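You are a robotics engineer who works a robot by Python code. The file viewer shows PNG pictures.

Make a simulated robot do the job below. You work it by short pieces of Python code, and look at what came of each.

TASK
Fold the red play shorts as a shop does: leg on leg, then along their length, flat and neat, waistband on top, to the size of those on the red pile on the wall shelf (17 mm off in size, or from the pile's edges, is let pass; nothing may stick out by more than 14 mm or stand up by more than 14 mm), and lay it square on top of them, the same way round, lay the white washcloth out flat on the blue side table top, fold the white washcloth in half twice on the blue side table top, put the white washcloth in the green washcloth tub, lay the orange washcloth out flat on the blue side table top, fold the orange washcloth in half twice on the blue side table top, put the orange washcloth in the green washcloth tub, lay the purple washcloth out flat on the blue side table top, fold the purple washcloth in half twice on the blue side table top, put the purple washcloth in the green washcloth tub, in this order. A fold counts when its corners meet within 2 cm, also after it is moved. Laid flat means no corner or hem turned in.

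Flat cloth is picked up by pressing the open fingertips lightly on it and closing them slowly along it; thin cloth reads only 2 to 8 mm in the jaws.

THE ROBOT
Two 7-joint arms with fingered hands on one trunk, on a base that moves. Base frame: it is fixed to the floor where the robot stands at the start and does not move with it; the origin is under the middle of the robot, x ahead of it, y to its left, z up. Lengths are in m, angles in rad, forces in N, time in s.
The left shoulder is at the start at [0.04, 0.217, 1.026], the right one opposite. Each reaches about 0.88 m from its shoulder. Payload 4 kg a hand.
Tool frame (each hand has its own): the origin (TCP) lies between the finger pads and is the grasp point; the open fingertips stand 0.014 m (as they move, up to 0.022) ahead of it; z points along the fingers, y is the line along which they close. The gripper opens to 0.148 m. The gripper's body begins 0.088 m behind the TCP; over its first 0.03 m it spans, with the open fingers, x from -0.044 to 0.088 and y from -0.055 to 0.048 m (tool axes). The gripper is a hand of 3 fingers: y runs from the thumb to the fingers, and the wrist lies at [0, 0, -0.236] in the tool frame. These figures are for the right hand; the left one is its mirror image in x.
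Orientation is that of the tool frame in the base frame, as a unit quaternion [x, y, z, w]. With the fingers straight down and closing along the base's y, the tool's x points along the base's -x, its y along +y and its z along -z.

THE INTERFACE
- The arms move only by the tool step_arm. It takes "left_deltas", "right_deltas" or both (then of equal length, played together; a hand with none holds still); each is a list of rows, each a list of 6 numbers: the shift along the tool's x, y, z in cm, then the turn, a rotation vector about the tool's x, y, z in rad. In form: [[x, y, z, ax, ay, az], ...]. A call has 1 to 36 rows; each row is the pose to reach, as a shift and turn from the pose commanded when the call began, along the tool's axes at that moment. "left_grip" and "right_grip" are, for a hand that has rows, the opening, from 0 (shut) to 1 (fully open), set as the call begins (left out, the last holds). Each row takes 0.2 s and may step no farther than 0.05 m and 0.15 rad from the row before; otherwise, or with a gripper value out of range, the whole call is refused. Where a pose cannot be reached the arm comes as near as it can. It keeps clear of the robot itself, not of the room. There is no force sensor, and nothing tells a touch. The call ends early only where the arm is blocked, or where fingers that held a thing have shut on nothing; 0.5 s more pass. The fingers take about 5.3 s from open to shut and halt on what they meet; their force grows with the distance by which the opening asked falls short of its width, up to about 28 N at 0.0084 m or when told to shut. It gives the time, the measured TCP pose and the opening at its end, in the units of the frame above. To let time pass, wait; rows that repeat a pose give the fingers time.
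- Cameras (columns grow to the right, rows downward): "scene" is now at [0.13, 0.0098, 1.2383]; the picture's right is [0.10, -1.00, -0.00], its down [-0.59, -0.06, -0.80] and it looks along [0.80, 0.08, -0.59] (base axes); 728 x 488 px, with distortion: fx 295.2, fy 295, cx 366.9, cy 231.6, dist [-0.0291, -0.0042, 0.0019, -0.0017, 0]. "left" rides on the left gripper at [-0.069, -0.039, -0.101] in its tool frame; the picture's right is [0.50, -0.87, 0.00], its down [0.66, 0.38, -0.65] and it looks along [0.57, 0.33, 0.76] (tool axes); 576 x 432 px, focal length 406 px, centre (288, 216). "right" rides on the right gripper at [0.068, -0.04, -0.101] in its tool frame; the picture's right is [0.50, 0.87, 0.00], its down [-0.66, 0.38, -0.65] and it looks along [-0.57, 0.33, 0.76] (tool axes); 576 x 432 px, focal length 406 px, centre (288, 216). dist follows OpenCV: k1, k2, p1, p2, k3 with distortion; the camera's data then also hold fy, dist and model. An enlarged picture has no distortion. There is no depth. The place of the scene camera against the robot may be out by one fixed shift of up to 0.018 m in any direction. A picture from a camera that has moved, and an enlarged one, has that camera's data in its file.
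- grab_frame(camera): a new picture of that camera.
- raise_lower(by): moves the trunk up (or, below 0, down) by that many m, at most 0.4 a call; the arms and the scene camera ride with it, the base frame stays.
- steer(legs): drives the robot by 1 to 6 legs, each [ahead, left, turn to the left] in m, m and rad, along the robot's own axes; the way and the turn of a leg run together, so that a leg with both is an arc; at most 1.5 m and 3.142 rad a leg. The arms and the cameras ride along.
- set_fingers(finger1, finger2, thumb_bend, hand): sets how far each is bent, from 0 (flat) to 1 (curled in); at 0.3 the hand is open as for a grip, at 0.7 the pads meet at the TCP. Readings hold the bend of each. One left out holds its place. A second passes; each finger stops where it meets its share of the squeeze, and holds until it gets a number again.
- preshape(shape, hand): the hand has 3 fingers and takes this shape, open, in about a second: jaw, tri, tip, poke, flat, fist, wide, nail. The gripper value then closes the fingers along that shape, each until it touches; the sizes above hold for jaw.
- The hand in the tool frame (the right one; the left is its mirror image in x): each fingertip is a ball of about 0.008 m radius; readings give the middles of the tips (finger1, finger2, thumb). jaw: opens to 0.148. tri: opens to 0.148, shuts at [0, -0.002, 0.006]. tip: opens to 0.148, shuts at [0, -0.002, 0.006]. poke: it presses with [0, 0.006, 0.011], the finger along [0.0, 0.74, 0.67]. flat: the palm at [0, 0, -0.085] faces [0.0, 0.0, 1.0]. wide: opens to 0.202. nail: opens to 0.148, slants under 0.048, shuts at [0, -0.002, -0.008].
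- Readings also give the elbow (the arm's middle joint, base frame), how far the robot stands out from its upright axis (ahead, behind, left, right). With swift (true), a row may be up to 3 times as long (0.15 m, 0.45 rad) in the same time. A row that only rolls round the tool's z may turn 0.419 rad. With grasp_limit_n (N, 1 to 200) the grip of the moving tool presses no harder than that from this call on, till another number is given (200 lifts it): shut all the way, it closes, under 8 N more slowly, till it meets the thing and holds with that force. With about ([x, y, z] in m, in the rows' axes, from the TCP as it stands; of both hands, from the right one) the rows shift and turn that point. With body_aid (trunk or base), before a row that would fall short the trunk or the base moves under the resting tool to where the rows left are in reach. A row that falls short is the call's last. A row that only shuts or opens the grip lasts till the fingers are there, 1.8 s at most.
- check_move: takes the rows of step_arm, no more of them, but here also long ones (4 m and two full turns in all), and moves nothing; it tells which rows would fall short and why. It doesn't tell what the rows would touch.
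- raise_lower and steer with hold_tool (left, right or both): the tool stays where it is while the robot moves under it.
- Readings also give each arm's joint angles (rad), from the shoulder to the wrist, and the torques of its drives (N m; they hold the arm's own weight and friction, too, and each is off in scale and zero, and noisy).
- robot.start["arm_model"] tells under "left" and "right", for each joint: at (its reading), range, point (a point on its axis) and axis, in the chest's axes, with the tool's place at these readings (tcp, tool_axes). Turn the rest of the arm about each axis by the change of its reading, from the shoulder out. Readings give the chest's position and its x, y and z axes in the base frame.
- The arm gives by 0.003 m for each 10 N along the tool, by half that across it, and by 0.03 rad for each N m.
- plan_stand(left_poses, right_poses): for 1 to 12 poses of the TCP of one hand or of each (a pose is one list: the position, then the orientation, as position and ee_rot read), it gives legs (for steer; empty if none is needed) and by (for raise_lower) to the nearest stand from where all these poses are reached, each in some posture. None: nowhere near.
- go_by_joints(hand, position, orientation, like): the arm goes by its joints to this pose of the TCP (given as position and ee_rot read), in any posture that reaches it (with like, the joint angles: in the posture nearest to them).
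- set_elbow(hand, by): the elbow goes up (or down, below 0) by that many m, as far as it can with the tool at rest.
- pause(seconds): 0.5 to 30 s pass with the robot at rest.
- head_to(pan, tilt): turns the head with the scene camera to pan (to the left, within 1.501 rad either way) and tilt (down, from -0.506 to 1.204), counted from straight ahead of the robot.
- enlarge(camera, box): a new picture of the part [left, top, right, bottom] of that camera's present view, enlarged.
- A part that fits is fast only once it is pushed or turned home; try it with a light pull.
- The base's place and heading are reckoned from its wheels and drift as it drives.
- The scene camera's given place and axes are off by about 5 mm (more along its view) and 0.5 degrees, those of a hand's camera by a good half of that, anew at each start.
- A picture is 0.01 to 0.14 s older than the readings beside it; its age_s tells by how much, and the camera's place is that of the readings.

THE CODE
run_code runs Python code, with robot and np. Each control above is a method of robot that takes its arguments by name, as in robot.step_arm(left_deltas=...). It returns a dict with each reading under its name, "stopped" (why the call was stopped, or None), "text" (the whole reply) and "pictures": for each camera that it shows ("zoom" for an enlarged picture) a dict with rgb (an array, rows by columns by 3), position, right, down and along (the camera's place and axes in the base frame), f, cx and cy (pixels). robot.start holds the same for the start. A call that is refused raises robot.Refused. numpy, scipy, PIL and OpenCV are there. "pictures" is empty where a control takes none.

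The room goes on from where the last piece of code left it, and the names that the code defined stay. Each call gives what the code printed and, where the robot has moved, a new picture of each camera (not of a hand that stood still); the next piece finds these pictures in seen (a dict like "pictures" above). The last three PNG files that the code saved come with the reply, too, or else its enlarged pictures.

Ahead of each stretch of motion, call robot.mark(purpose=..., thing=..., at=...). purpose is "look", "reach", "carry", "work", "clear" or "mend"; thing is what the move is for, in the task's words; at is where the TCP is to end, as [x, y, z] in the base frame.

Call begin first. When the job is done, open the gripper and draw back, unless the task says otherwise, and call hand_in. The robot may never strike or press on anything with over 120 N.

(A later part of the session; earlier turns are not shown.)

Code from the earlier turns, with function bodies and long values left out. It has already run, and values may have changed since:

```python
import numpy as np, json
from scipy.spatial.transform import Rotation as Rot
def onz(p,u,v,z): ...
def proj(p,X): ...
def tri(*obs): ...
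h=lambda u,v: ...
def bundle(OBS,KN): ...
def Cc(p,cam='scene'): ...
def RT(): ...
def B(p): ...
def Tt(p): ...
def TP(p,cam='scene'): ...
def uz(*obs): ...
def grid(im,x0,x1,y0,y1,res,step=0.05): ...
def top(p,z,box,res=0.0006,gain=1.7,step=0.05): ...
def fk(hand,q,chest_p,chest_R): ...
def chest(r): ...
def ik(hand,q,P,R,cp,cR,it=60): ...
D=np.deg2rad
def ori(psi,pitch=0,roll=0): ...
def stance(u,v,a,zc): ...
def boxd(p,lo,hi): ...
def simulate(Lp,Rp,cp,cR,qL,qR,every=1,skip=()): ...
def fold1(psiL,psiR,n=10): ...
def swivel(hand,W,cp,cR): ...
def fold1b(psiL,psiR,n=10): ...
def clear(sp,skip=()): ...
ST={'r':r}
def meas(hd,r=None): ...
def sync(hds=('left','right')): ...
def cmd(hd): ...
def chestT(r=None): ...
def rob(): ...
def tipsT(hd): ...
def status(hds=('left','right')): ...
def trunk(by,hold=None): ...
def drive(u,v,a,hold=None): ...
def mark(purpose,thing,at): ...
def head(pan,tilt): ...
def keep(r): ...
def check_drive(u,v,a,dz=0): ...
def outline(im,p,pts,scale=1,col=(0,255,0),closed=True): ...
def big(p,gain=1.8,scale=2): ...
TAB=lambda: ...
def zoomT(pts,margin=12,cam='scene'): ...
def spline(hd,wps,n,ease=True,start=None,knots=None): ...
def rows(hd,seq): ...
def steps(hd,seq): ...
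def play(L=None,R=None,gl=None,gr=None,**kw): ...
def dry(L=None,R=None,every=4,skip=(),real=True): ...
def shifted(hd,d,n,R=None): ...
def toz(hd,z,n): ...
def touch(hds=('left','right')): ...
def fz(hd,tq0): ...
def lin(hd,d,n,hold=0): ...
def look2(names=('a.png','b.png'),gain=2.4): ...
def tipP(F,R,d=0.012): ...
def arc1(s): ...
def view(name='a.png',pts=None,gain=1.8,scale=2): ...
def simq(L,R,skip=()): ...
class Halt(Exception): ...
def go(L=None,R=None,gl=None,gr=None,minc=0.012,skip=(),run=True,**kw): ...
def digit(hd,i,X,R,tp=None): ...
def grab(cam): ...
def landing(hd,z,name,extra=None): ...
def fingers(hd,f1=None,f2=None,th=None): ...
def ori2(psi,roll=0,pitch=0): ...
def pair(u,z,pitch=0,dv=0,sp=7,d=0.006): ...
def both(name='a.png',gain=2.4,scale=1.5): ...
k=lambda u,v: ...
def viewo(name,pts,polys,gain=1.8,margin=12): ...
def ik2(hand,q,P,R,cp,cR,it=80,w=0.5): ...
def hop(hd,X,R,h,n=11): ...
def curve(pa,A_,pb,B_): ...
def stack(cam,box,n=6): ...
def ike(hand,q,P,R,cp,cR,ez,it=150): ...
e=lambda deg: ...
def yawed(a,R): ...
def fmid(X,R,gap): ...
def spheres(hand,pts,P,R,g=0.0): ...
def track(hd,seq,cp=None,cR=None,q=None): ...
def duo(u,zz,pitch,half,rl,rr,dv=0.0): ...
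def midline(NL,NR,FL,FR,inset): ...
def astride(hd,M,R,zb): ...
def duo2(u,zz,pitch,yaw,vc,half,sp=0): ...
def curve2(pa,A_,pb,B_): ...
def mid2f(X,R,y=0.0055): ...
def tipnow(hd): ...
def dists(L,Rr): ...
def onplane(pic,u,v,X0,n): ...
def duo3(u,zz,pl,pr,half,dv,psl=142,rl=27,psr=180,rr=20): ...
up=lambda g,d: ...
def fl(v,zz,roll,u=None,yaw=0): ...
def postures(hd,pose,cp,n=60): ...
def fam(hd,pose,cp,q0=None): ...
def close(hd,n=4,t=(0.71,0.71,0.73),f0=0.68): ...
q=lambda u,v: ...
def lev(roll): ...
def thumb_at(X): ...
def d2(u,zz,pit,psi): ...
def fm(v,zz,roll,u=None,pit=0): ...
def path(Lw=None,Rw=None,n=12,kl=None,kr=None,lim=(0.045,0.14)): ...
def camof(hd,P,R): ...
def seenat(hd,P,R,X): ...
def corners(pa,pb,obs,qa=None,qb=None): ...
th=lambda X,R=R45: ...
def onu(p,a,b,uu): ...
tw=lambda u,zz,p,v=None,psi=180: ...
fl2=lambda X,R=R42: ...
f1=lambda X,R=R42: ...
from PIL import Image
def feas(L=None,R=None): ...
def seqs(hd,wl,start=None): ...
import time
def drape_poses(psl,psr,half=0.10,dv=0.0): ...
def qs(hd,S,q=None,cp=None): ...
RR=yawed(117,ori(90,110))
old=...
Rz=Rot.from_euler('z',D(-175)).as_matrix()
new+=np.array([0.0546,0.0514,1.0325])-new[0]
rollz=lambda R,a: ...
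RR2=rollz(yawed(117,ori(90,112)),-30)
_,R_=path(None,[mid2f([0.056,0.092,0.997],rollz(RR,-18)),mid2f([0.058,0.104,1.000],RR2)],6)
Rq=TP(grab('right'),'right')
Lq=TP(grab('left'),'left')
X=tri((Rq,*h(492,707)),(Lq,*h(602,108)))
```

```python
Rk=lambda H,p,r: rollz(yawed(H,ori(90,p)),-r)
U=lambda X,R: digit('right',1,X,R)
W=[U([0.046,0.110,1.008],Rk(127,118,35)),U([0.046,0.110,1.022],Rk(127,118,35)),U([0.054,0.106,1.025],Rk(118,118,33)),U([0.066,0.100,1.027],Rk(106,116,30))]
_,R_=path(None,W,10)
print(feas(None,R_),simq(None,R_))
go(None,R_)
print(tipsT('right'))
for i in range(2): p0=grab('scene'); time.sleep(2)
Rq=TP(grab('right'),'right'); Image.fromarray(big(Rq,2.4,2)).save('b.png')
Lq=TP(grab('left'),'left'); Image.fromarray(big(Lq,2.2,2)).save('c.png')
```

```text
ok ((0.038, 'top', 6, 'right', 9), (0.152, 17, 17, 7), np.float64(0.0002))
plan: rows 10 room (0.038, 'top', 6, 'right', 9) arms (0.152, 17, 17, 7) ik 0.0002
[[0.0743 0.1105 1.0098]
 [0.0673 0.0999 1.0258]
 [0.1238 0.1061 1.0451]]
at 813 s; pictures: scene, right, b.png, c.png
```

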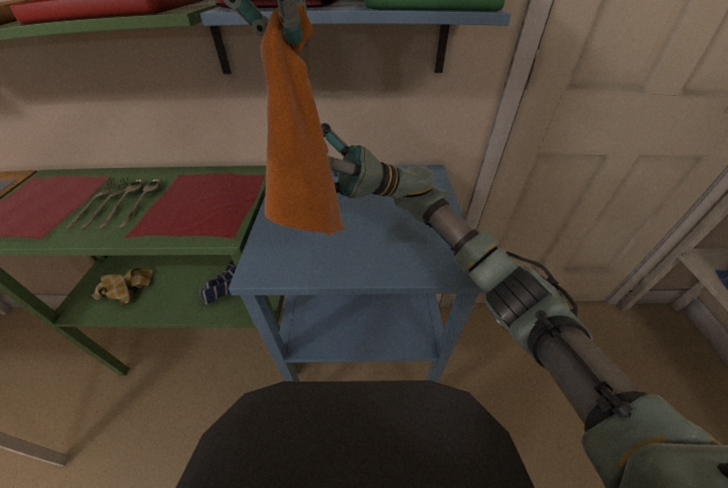

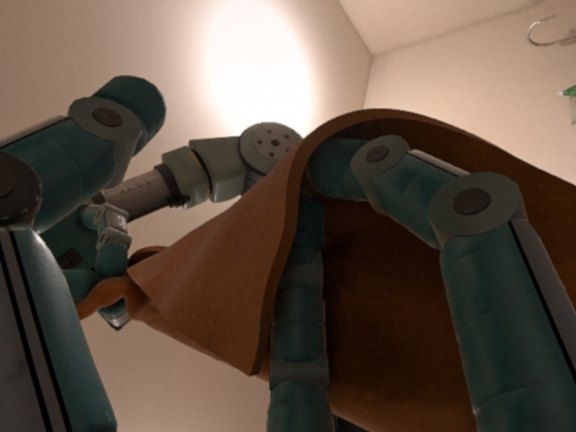

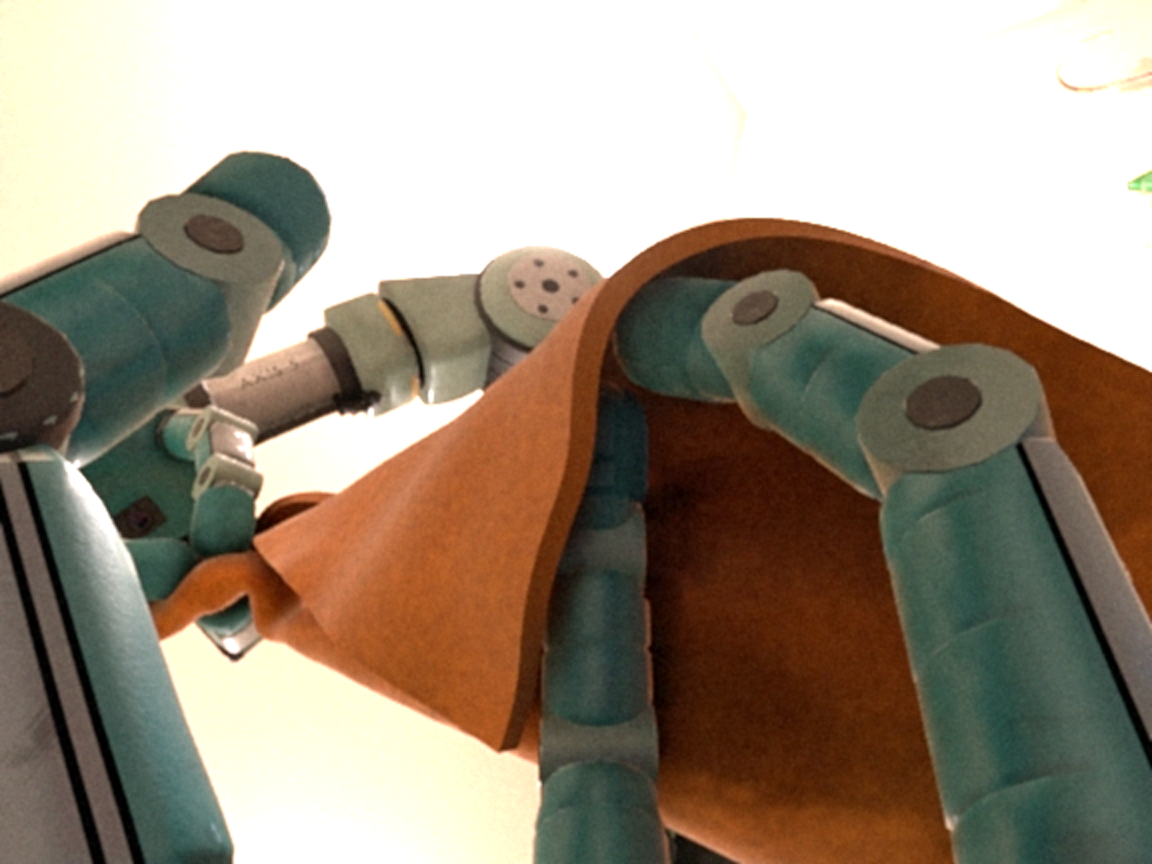

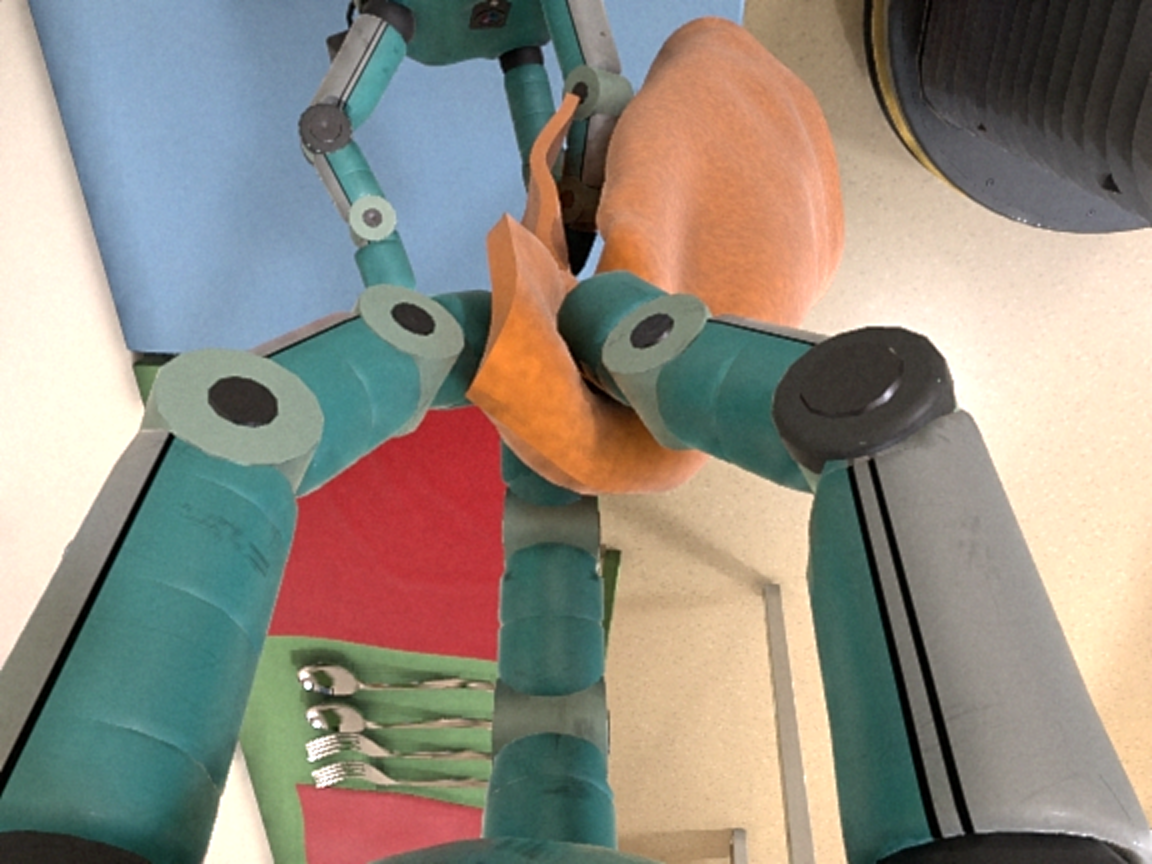

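```python
X=tri((Rq,*h(507,748)),(Lq,*h(572,95))); print('corner',X)
W=[U([0.066,0.097,1.032],Rk(100,116,12)),mid2f([0.066,0.088,1.036],Rk(96,114,5)),mid2f([0.066,0.074,1.046],Rk(92,112,0))]
_,R_=path(None,W,9)
print(feas(None,R_),simq(None,R_))
go(None,R_)
print(tipsT('right'))
for i in range(2): p0=grab('scene'); time.sleep(2)
Rq=TP(grab('right'),'right'); Image.fromarray(big(Rq,2.4,2)).save('b.png')
Lq=TP(grab('left'),'left'); Image.fromarray(big(Lq,2.2,2)).save('c.png')
```

```text
corner (array([0.0613, 0.0452, 1.0323]), [0.0, 0.0])
ok ((0.035, 'top', 6, 'right', 2), (0.126, 17, 17, 8), np.float64(0.0001))
plan: rows 9 room (0.035, 'top', 6, 'right', 2) arms (0.126, 17, 17, 8) ik 0.0001
[[0.0665 0.0783 1.035 ]
 [0.0673 0.0703 1.0538]
 [0.1265 0.0754 1.0451]]
at 816 s; pictures: scene, right, b.png, c.png
```

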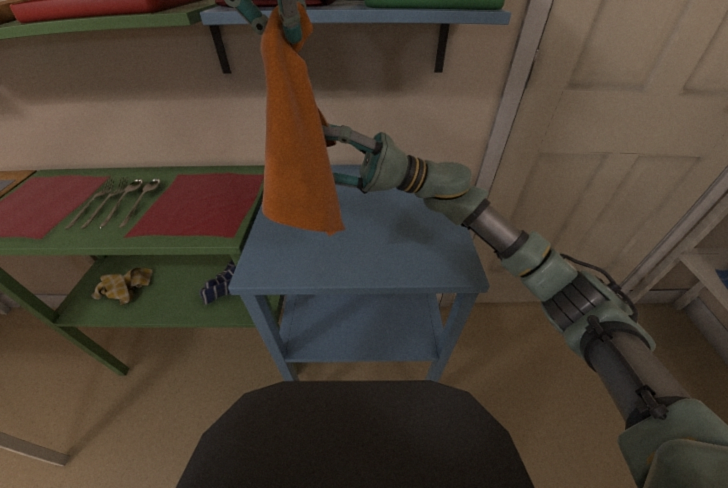

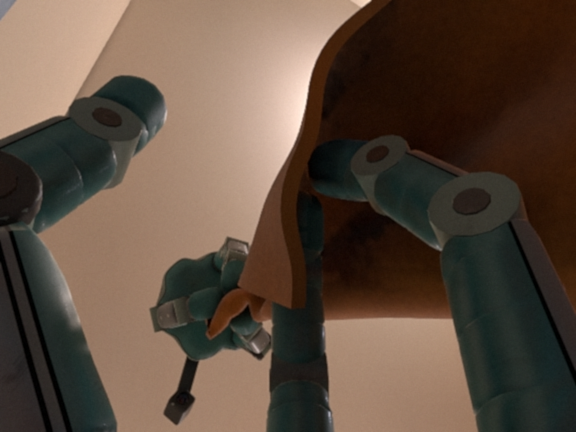

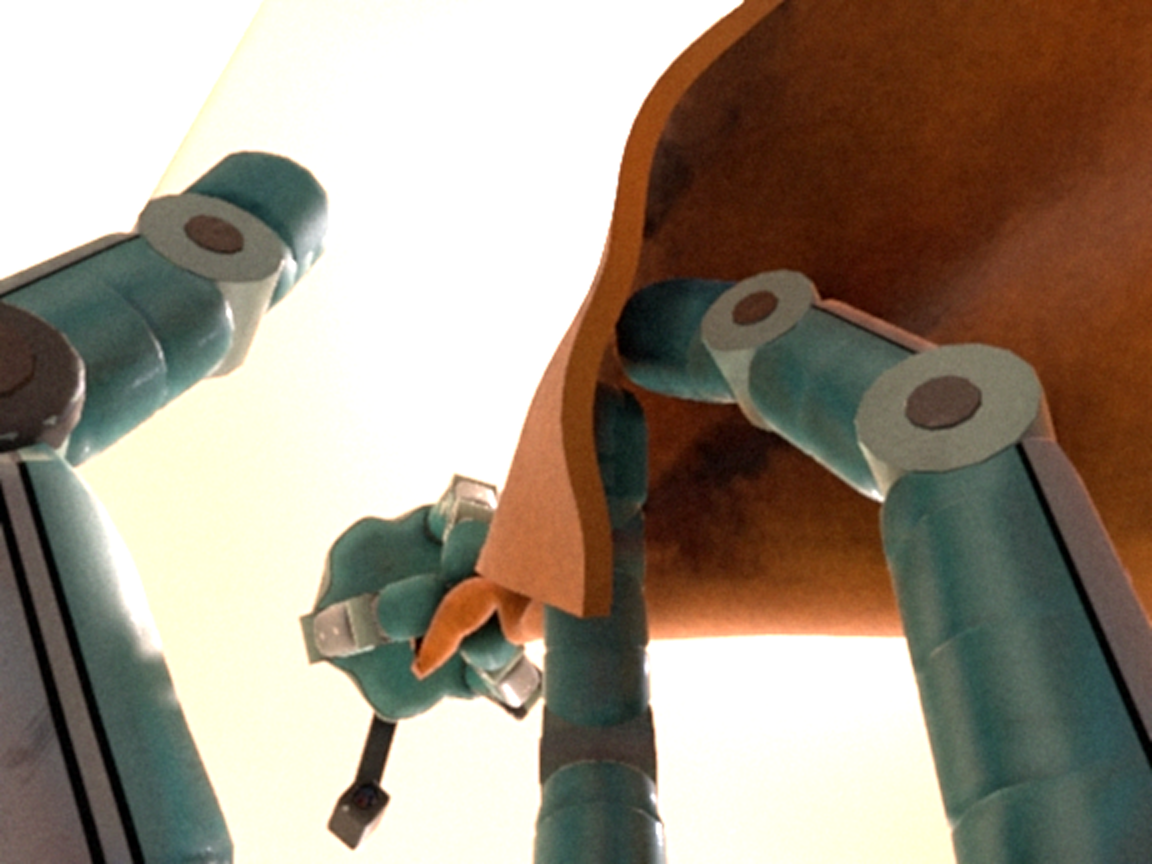

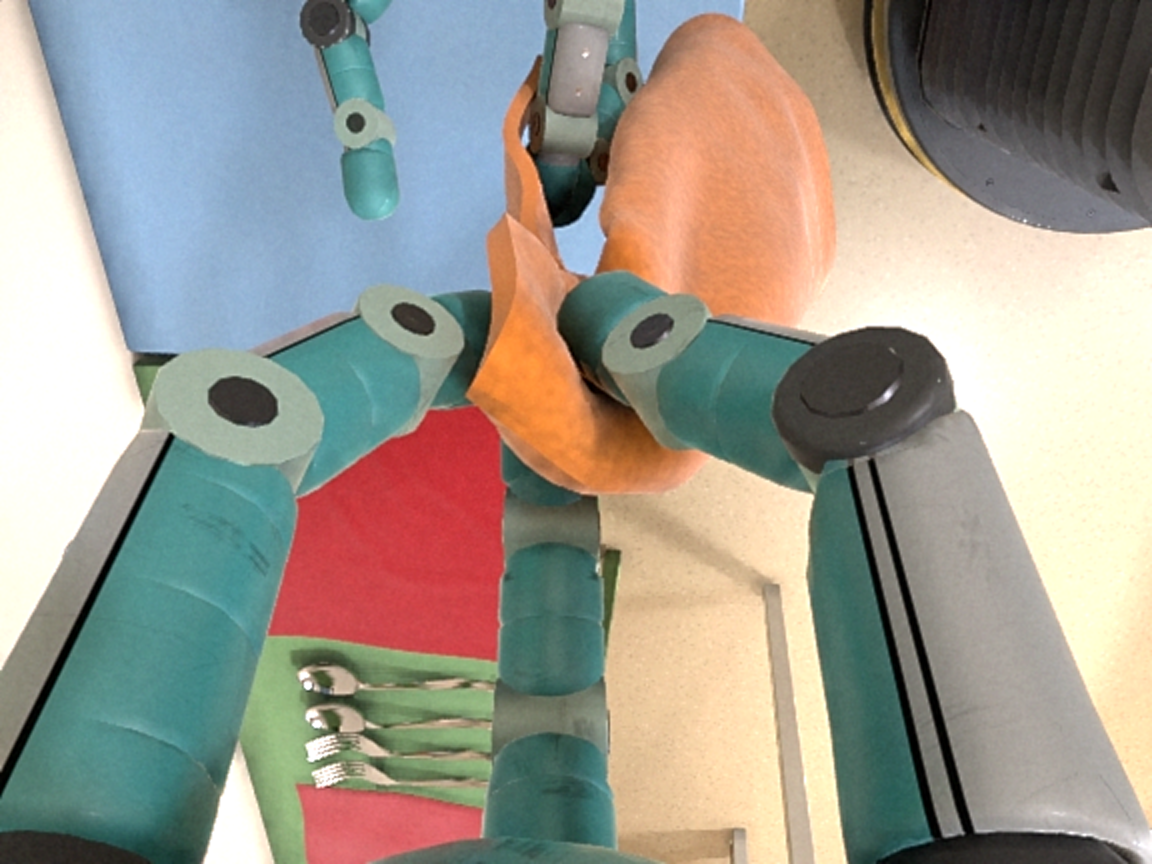

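```python
X=tri((Rq,*h(597,615)),(Lq,*h(539,57)))[0]; print('corner',X)
sh=curve2(Rq,[h(545,602),h(510,588),h(482,572)],Lq,[h(539,57),h(520,100),h(513,140),h(530,180),h(545,230)])
for px in ((595,520),(578,420),(590,340),(620,260),(635,160)):
    print(px,[np.round(onu(Rq,*h(*px),u_),3).tolist() for u_ in (0.076,0.08,0.084)])
print(tipnow('right'))
```

```text
corner [0.0699 0.0326 1.038 ]
[272.2 300.8] (array([0.07  , 0.0365, 1.0537]), [0.0, 0.0])
[254.8 293.8] (array([0.0705, 0.0419, 1.0688]), [0.0, 0.0])
[240.8 285.8] (array([0.0687, 0.0505, 1.091 ]), [0.0, 0.0])
(595, 520) [[0.076, 0.041, 1.028], [0.08, 0.037, 1.02], [0.084, 0.033, 1.012]]
(578, 420) [[0.076, 0.06, 1.04], [0.08, 0.054, 1.03], [0.084, 0.049, 1.021]]
(590, 340) [[0.076, 0.076, 1.041], [0.08, 0.068, 1.031], [0.084, 0.061, 1.022]]
(620, 260) [[0.076, 0.088, 1.034], [0.08, 0.08, 1.025], [0.084, 0.071, 1.017]]
(635, 160) [[0.076, 0.112, 1.035], [0.08, 0.101, 1.026], [0.084, 0.09, 1.017]]
[0.0715 0.0742 1.046 ]
at 816 s; pictures: none, as the robot has not moved
```

```python
_,R_=path(None,[mid2f([0.060,0.062,1.050],Rk(90,112,0))],3)
go(None,R_)
for i in range(1): p0=grab('scene'); time.sleep(2)
Rq=TP(grab('right'),'right'); Image.fromarray(big(Rq,2.4,2)).save('b.png')
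Lq=TP(grab('left'),'left'); Image.fromarray(big(Lq,2.2,2)).save('c.png')
```

```text
plan: rows 3 room (0.072, 'top', 6, 'right', 0) arms (0.123, 17, 17, 2) ik 0.0001
at 818 s; pictures: scene, right, b.png, c.png
```

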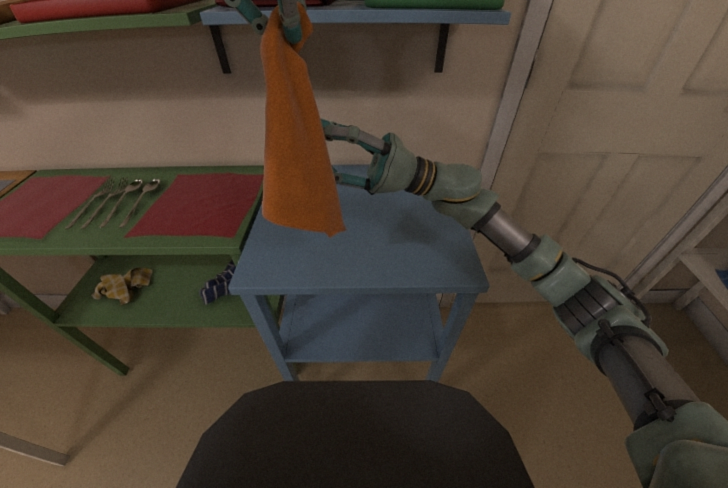

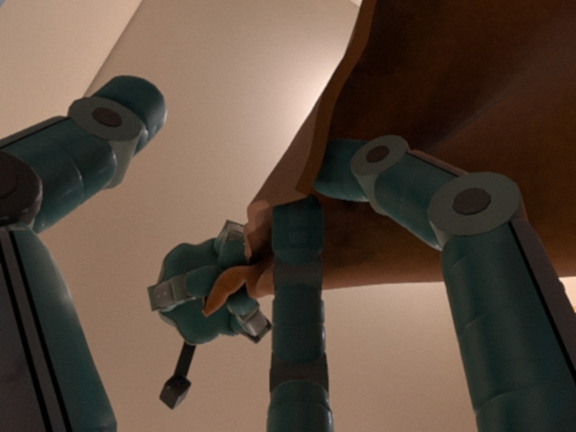

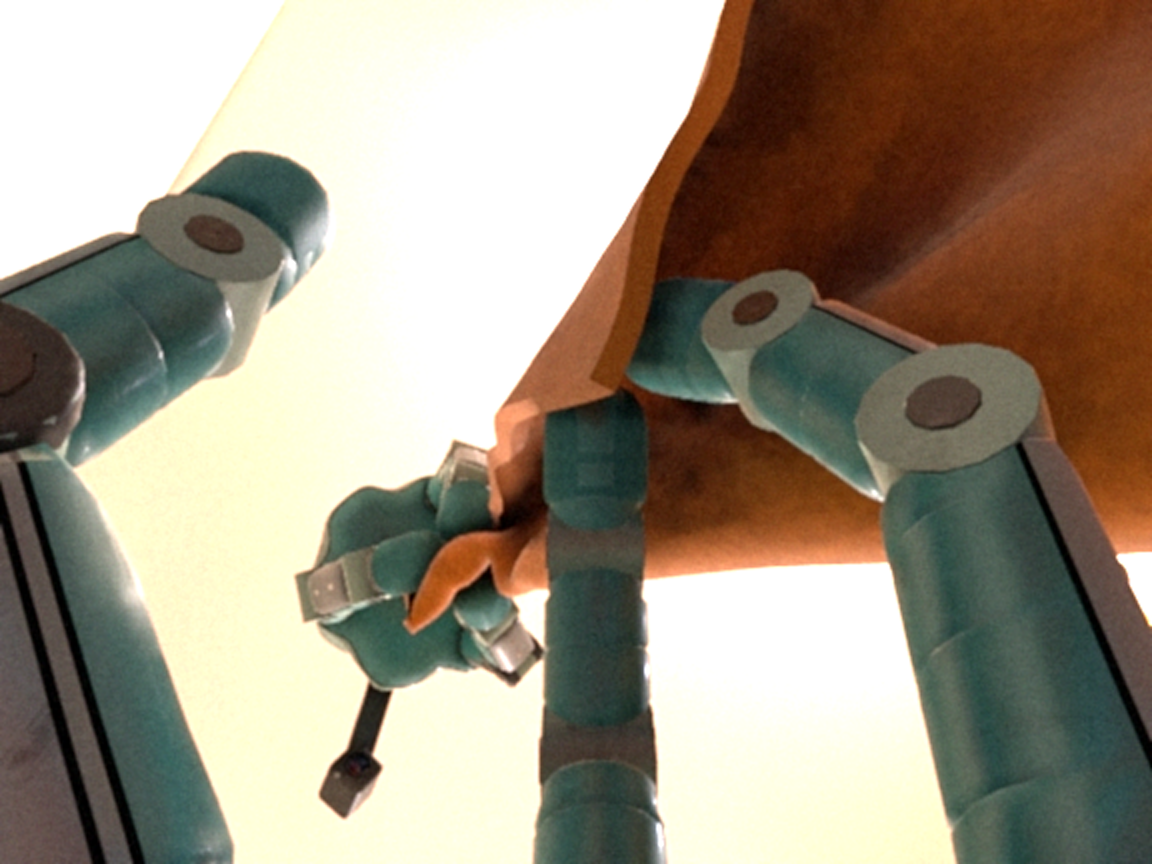

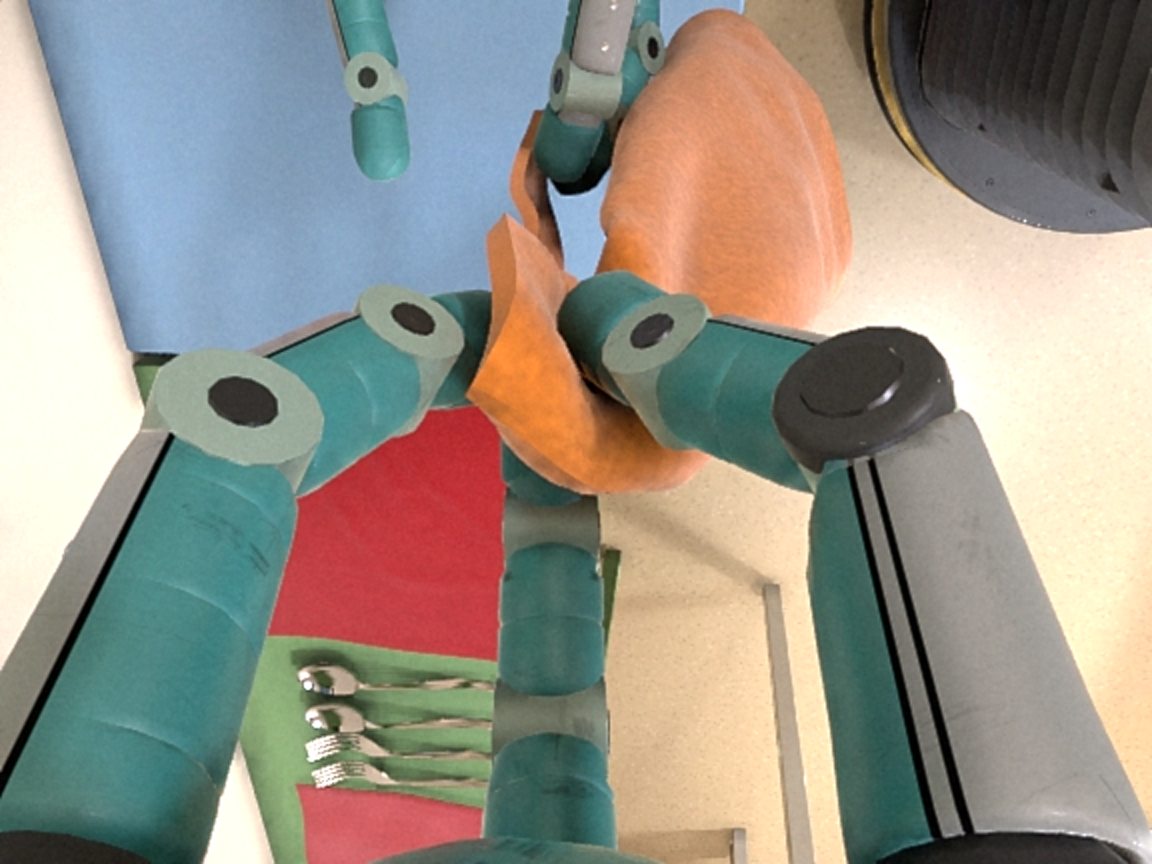

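```python
X=tri((Rq,*h(603,385)),(Lq,*h(538,112)))[0]; print('corner',X)
sh=curve2(Rq,[h(560,405),h(520,405)],Lq,[h(538,112),h(525,150),h(517,190),h(535,230)])
_,R_=path(None,[mid2f([0.055,0.072,1.046],Rk(90,112,0)),mid2f([0.056,0.080,1.045],Rk(90,112,0))],4)
go(None,R_)
for i in range(1): p0=grab('scene'); time.sleep(2)
Rq=TP(grab('right'),'right'); Image.fromarray(big(Rq,2.4,2)).save('b.png')
Lq=TP(grab('left'),'left'); Image.fromarray(big(Lq,2.2,2)).save('c.png')
```

```text
corner [0.071  0.0494 1.0345]
[279.8 202.2] (array([0.071 , 0.0508, 1.0463]), [0.0, 0.0])
[259.8 202.2] (array([0.0713, 0.0594, 1.0652]), [0.0, 0.0])
plan: rows 4 room (0.069, 'top', 6, 'right', 3) arms (0.124, 17, 17, 0) ik 0.0001
at 819 s; pictures: scene, right, b.png, c.png
```

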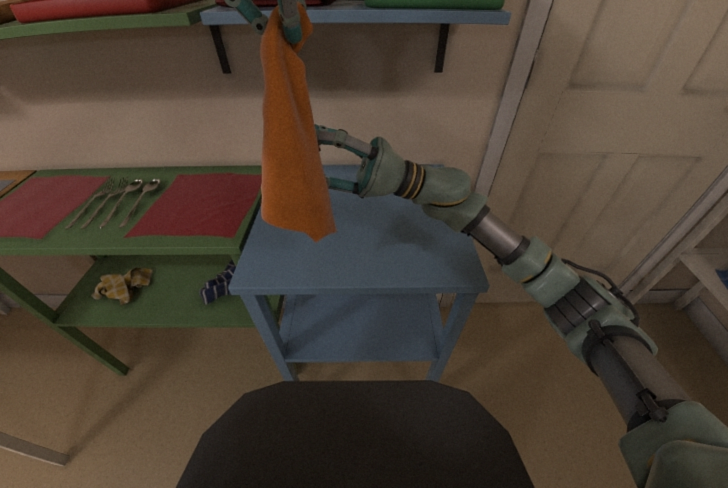

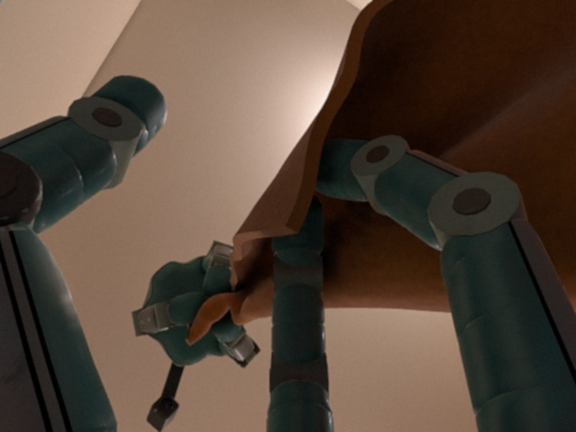

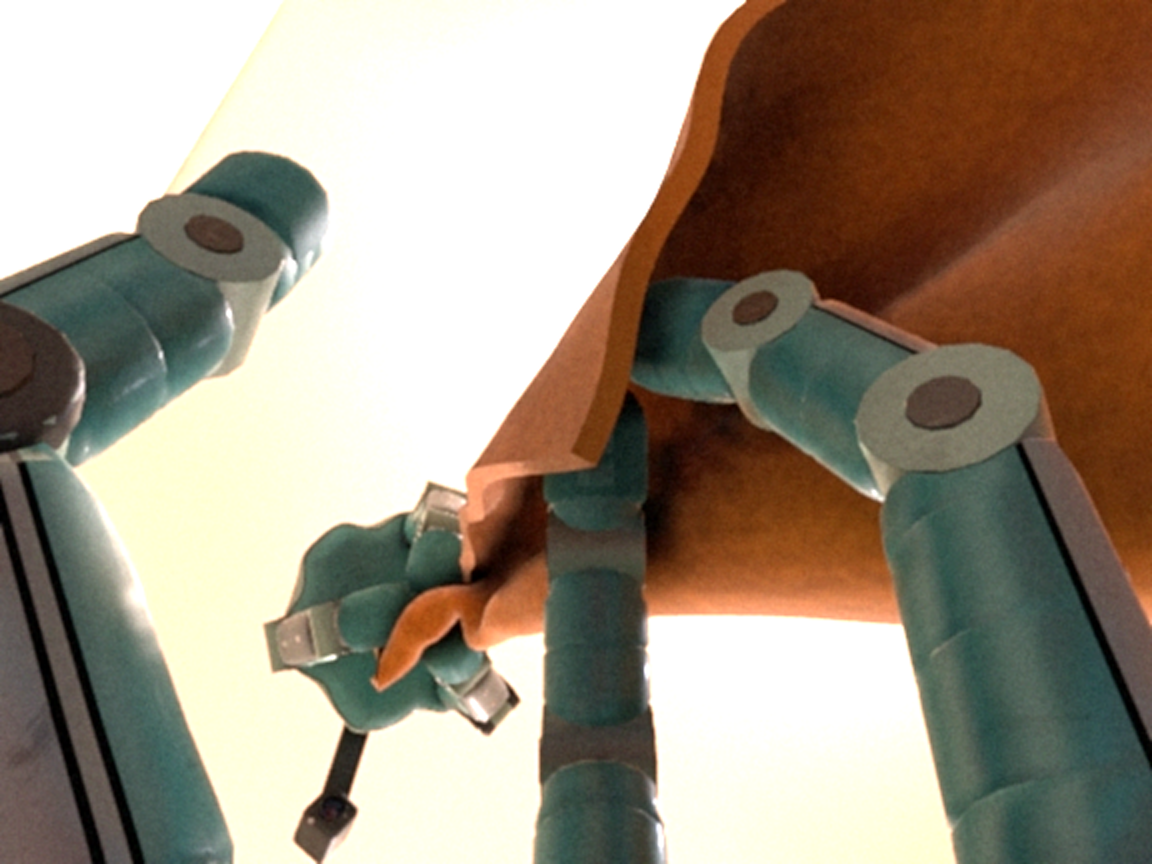

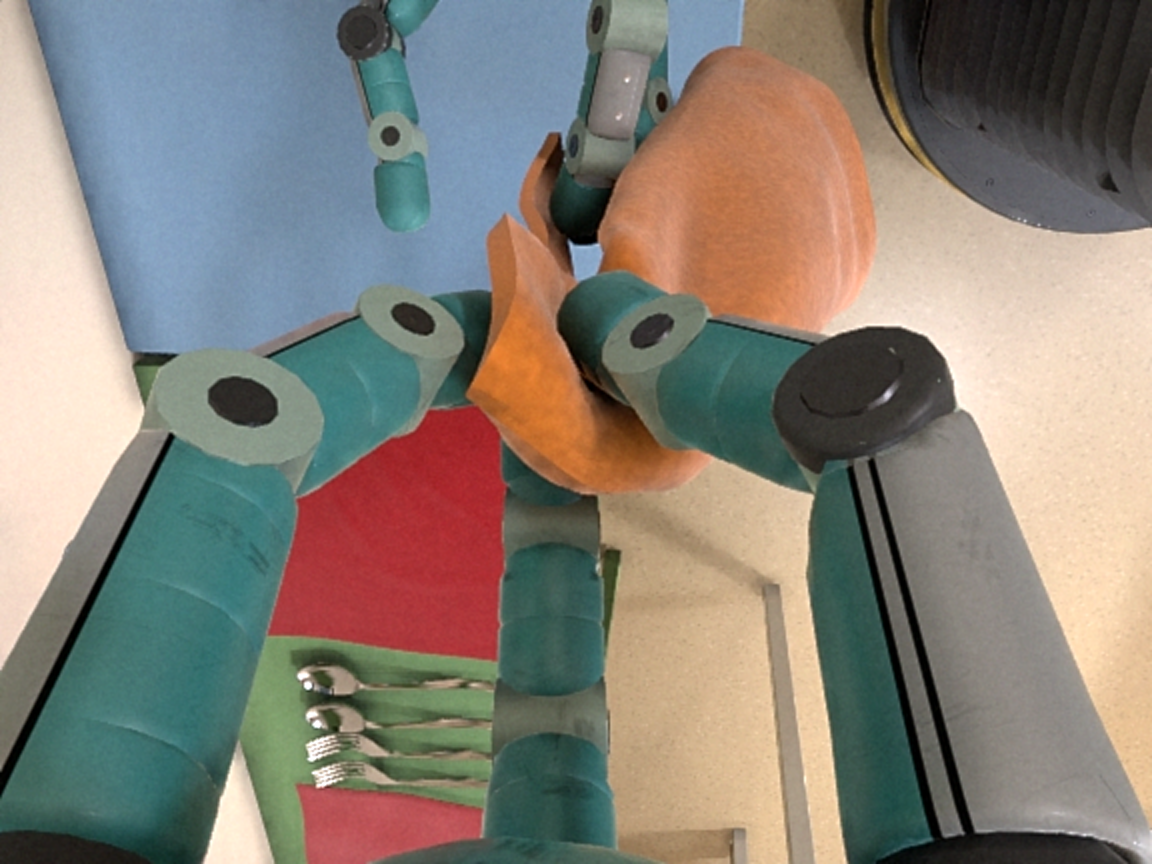

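```python
X=tri((Rq,*h(586,460)),(Lq,*h(555,134)))[0]; print('corner',X, 'pinch',tipnow('right'))
if 0.015<tipnow('right')[1]-X[1]<0.032:
    fingers('right',0.70,0.70,0.73)
    print(ST['r']['right_finger_gap'],ST['r']['right_bend'])
    both('a.png',2.3)
```

```text
corner [0.0661 0.0565 1.0323] pinch [0.0615 0.08   1.045 ]
0.004 [0.69, 0.69, 0.7]
at 821 s; pictures: scene, right, a.png
```

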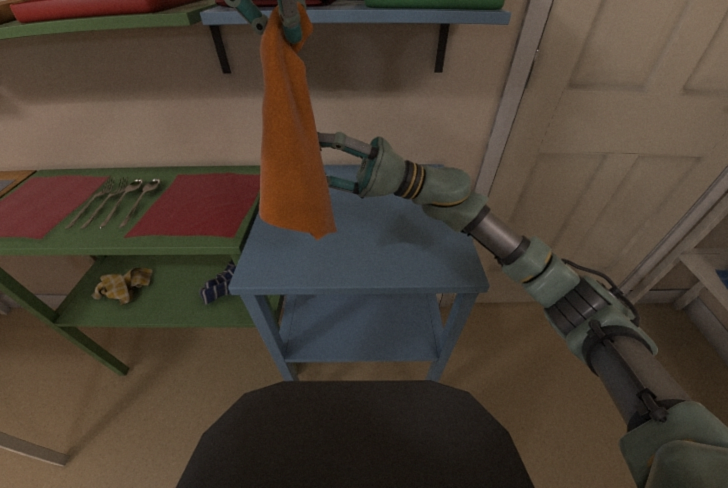

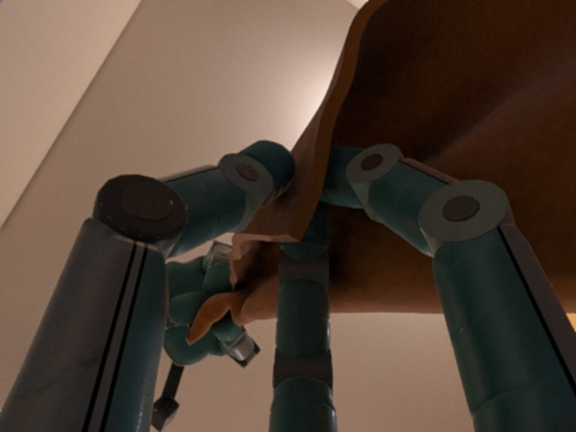

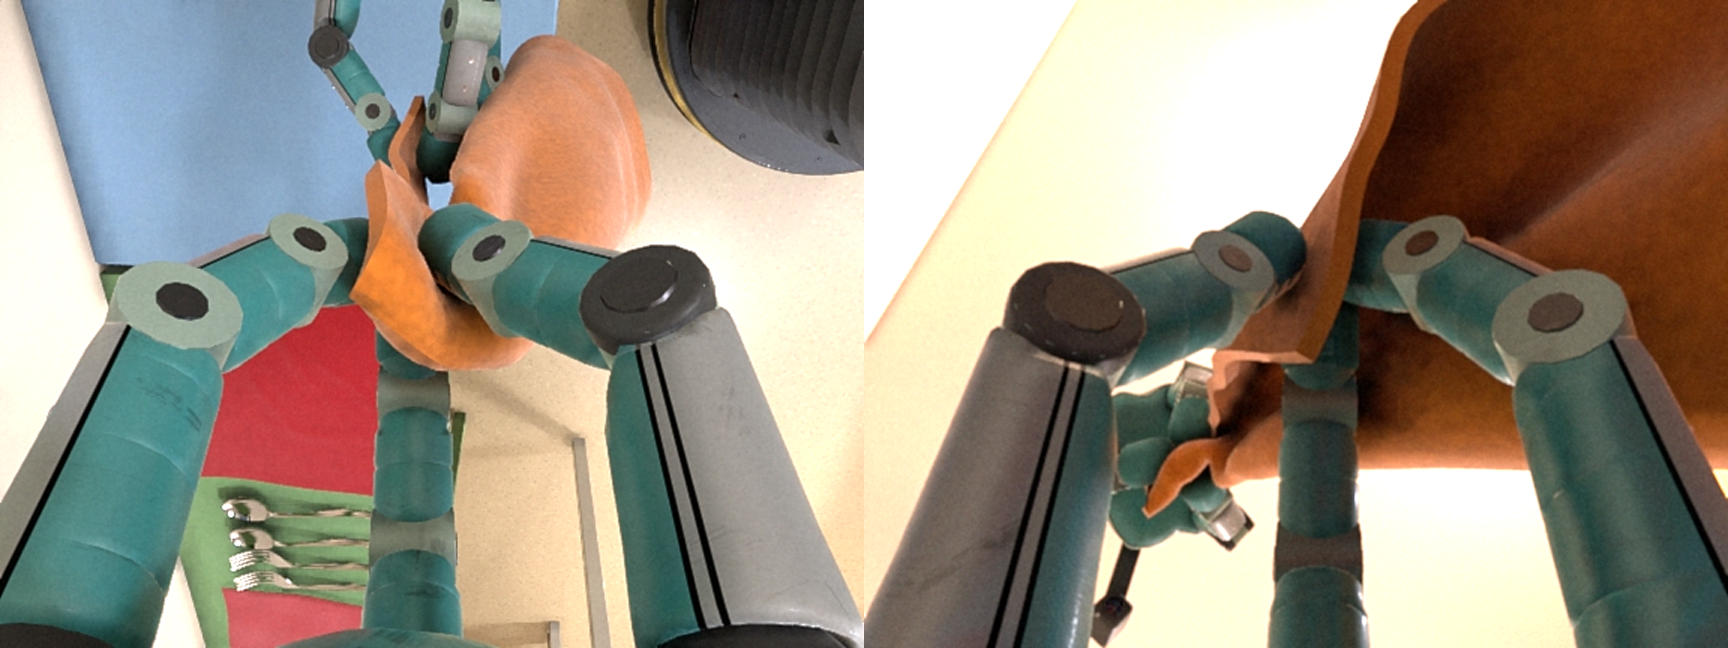

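```python
mark('work','orange washcloth',[0.13,-0.085,1.085])
Lw=[tipP([0.075,0.085,1.155],ori2(22,-15,15),0.006),tipP([0.13,0.085,1.085],ori2(8,-18,26),0.006)]
Rw=[tipP([0.095,-0.01,1.045],ori2(180,70,8),0.006),tipP([0.13,-0.085,1.085],ori2(180,24,26),0.006)]
L_,R_=path(Lw,Rw,16,kl=[0.5,1],kr=[0.5,1])
print(dists(L_,R_)); print(feas(L_,R_),simq(L_,R_),np.round(qs('left',L_)[-1],2))
```

```text
[0.146 0.144 0.143 0.142 0.142 0.143 0.145 0.147 0.148 0.149 0.15  0.152 0.156 0.162 0.168 0.17 ]
ok ((0.073, 'shelf', 18, 'right', 14), (0.111, 18, 15, 15), np.float64(0.0002)) [ 2.15  0.52 -1.67  1.49 -1.72  1.53 -2.52  0.  ]
at 821 s; pictures: scene
```

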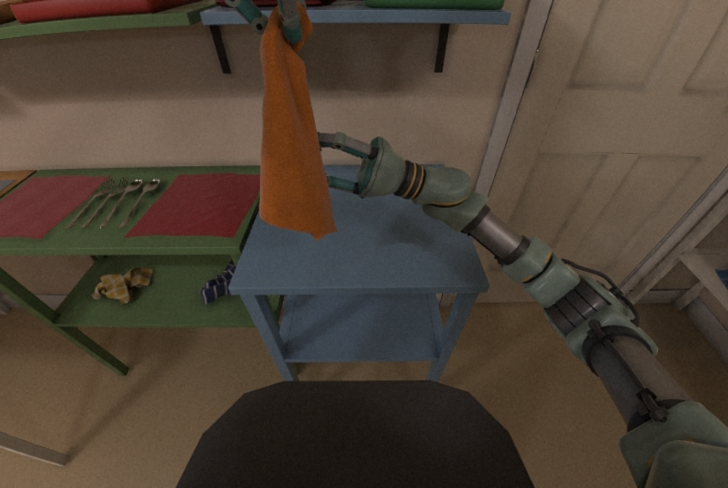

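```python
go(L_,R_)
status()
for i in range(2): p0=grab('scene'); time.sleep(2)
pz=stack('scene',[250,20,480,270],1); Image.fromarray(big(pz,1.7,2)).save('a.png')
both('b.png',2.2)
```

```text
plan: rows 16 room (0.073, 'shelf', 18, 'right', 14) arms (0.111, 18, 15, 15) ik 0.0002
left tcp [0.1283 0.0865 1.0898] err mm [ 0.8 -0.3 -0.3] rot 0.002 gap 0.0029 bend [0.68, 0.67, 0.69] 
   q [2.152, 0.525, -1.665, 1.503, -1.73, 1.531, -2.503] elb [-0.14   0.373  1.217] (0.094, 'shelf', 16)
right tcp [ 0.1285 -0.0875  1.0892] err mm [ 0.9 -0.  -0.7] rot 0.004 gap 0.004 bend [0.68, 0.69, 0.7] 
   q [2.196, 0.562, -1.772, 1.511, -1.524, 1.342, 0.469] elb [-0.153 -0.387  1.223] (0.073, 'shelf', 18)
arms 0.111 t 825.2 chest z 1.037 robot [-0.4572  0.001  -0.007 ] stopped None
at 829 s; pictures: scene, right, left, a.png, b.png
```

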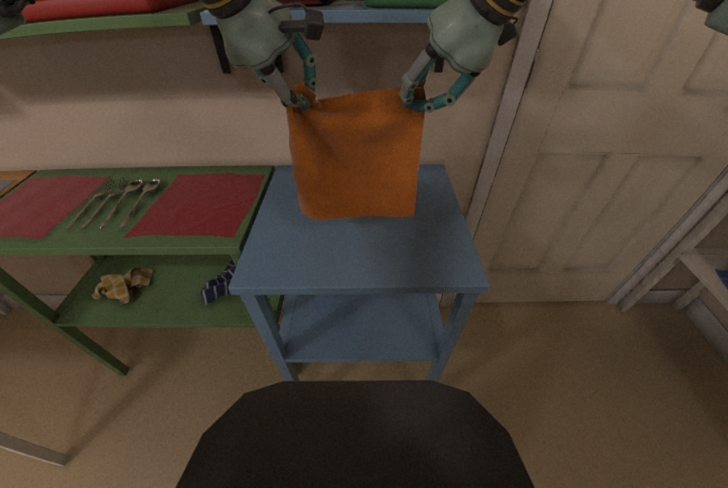

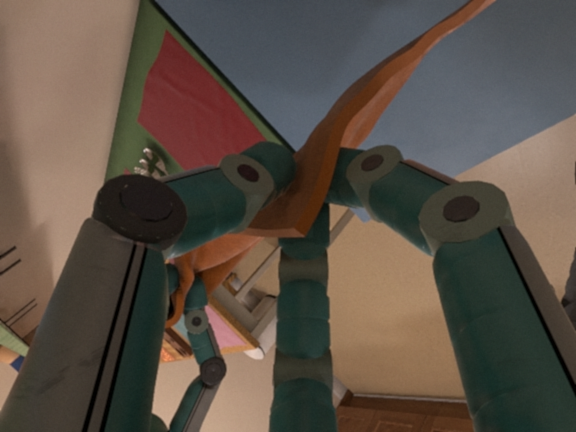

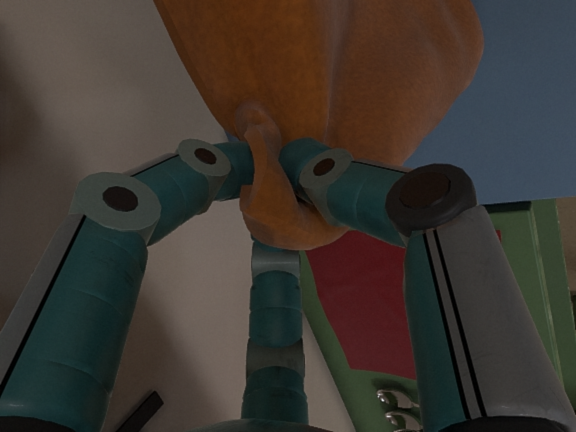

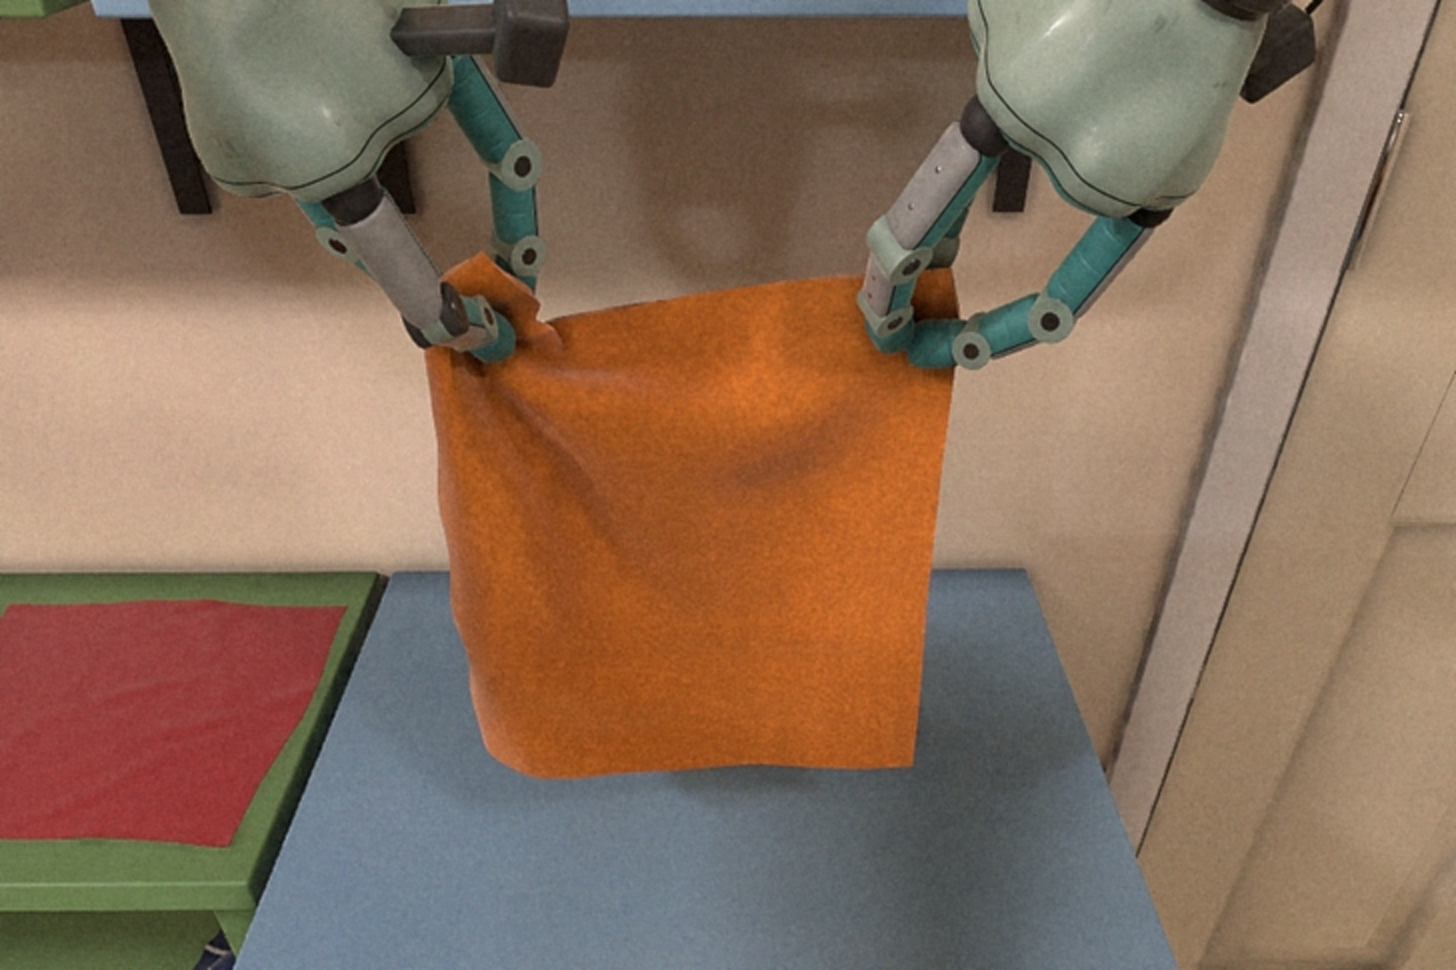

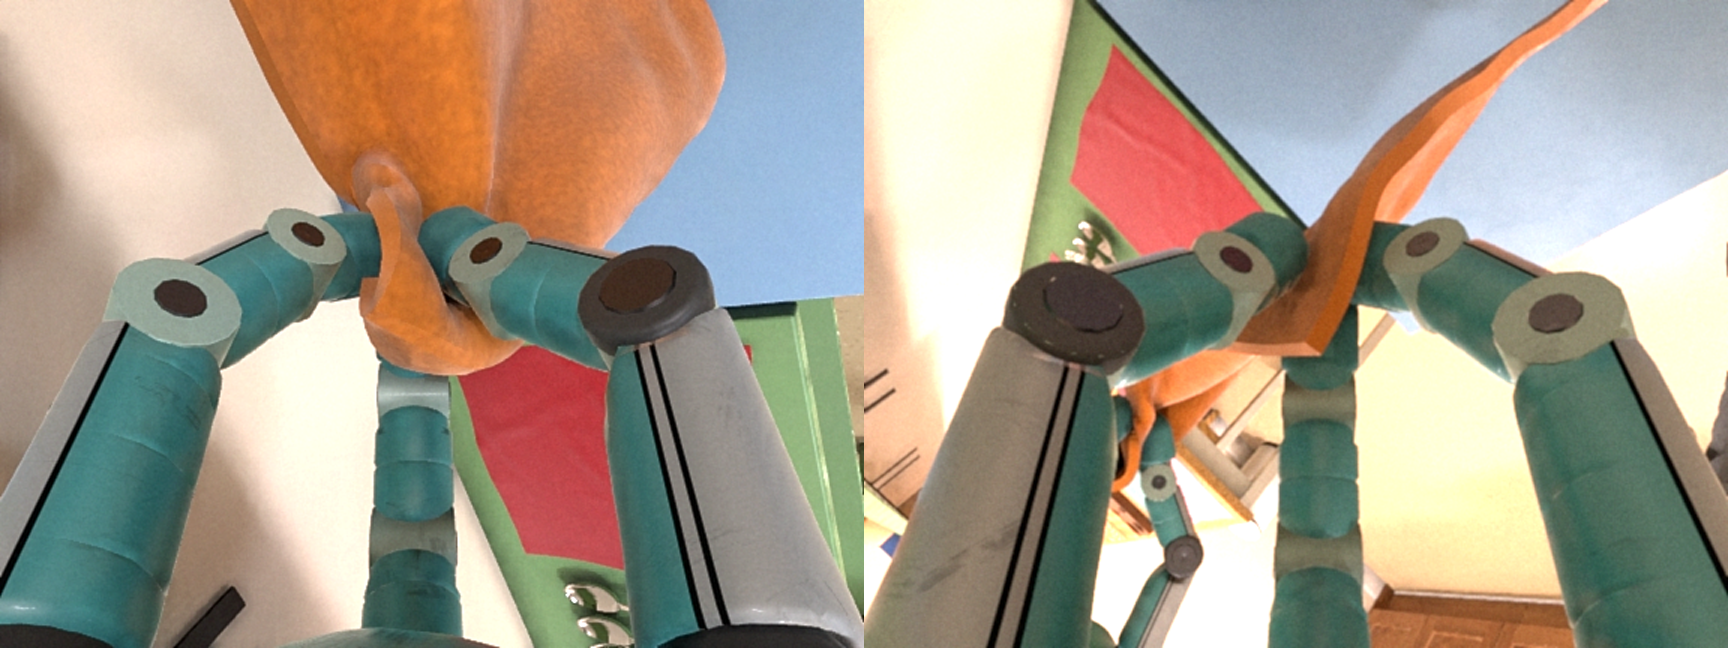

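```python
Rq=TP(grab('right'),'right'); Lq=TP(grab('left'),'left')
tr=tri((pz,*h(951,268)),(Rq,*k(1312-864,352))); print('top right',tr)
for u_ in (0.11,0.13,0.15): print(u_,onu(pz,*h(913,767),u_),onu(pz,*h(540,779),u_),onu(pz,*h(485,745),u_))
c=curve2(pz,[h(950,400),h(938,500),h(928,600),h(920,690),h(913,767)],Rq,[k(1365-864,240),k(1375-864,200),k(1400-864,150),k(1480-864,80),k(1560-864,25),k(1600-864,0),k(1640-864,-28)])
print('left tip',tri((pz,*h(483,253)),(Lq,*k(366,285))))
```

```text
top right (array([ 0.121 , -0.0984,  1.1066]), [0.0001, 0.0001])
0.11 [ 0.11   -0.1095  0.862 ] [0.11   0.0891 0.8549] [0.11   0.1148 0.8785]
0.13 [ 0.13   -0.1138  0.8448] [0.13   0.0935 0.8374] [0.13   0.1204 0.8621]
0.15 [ 0.15   -0.1182  0.8276] [0.15   0.0979 0.8199] [0.15   0.1259 0.8456]
[474.8 199.8] (array([ 0.1361, -0.108 ,  1.0485]), [0.0001, 0.0001])
[468.8 249.8] (array([ 0.1334, -0.1082,  1.0031]), [0.0, 0.0])
[463.8 299.8] (array([ 0.128 , -0.1088,  0.9534]), [0.0001, 0.0001])
[459.8 344.8] (array([ 0.1228, -0.1097,  0.9033]), [0.0004, 0.0004])
[456.2 383.2] (array([ 0.1175, -0.1035,  0.8603]), [0.0079, 0.0079])
left tip (array([0.1195, 0.0793, 1.1124]), [0.0018, 0.0018])
at 829 s; pictures: none, as the robot has not moved
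```

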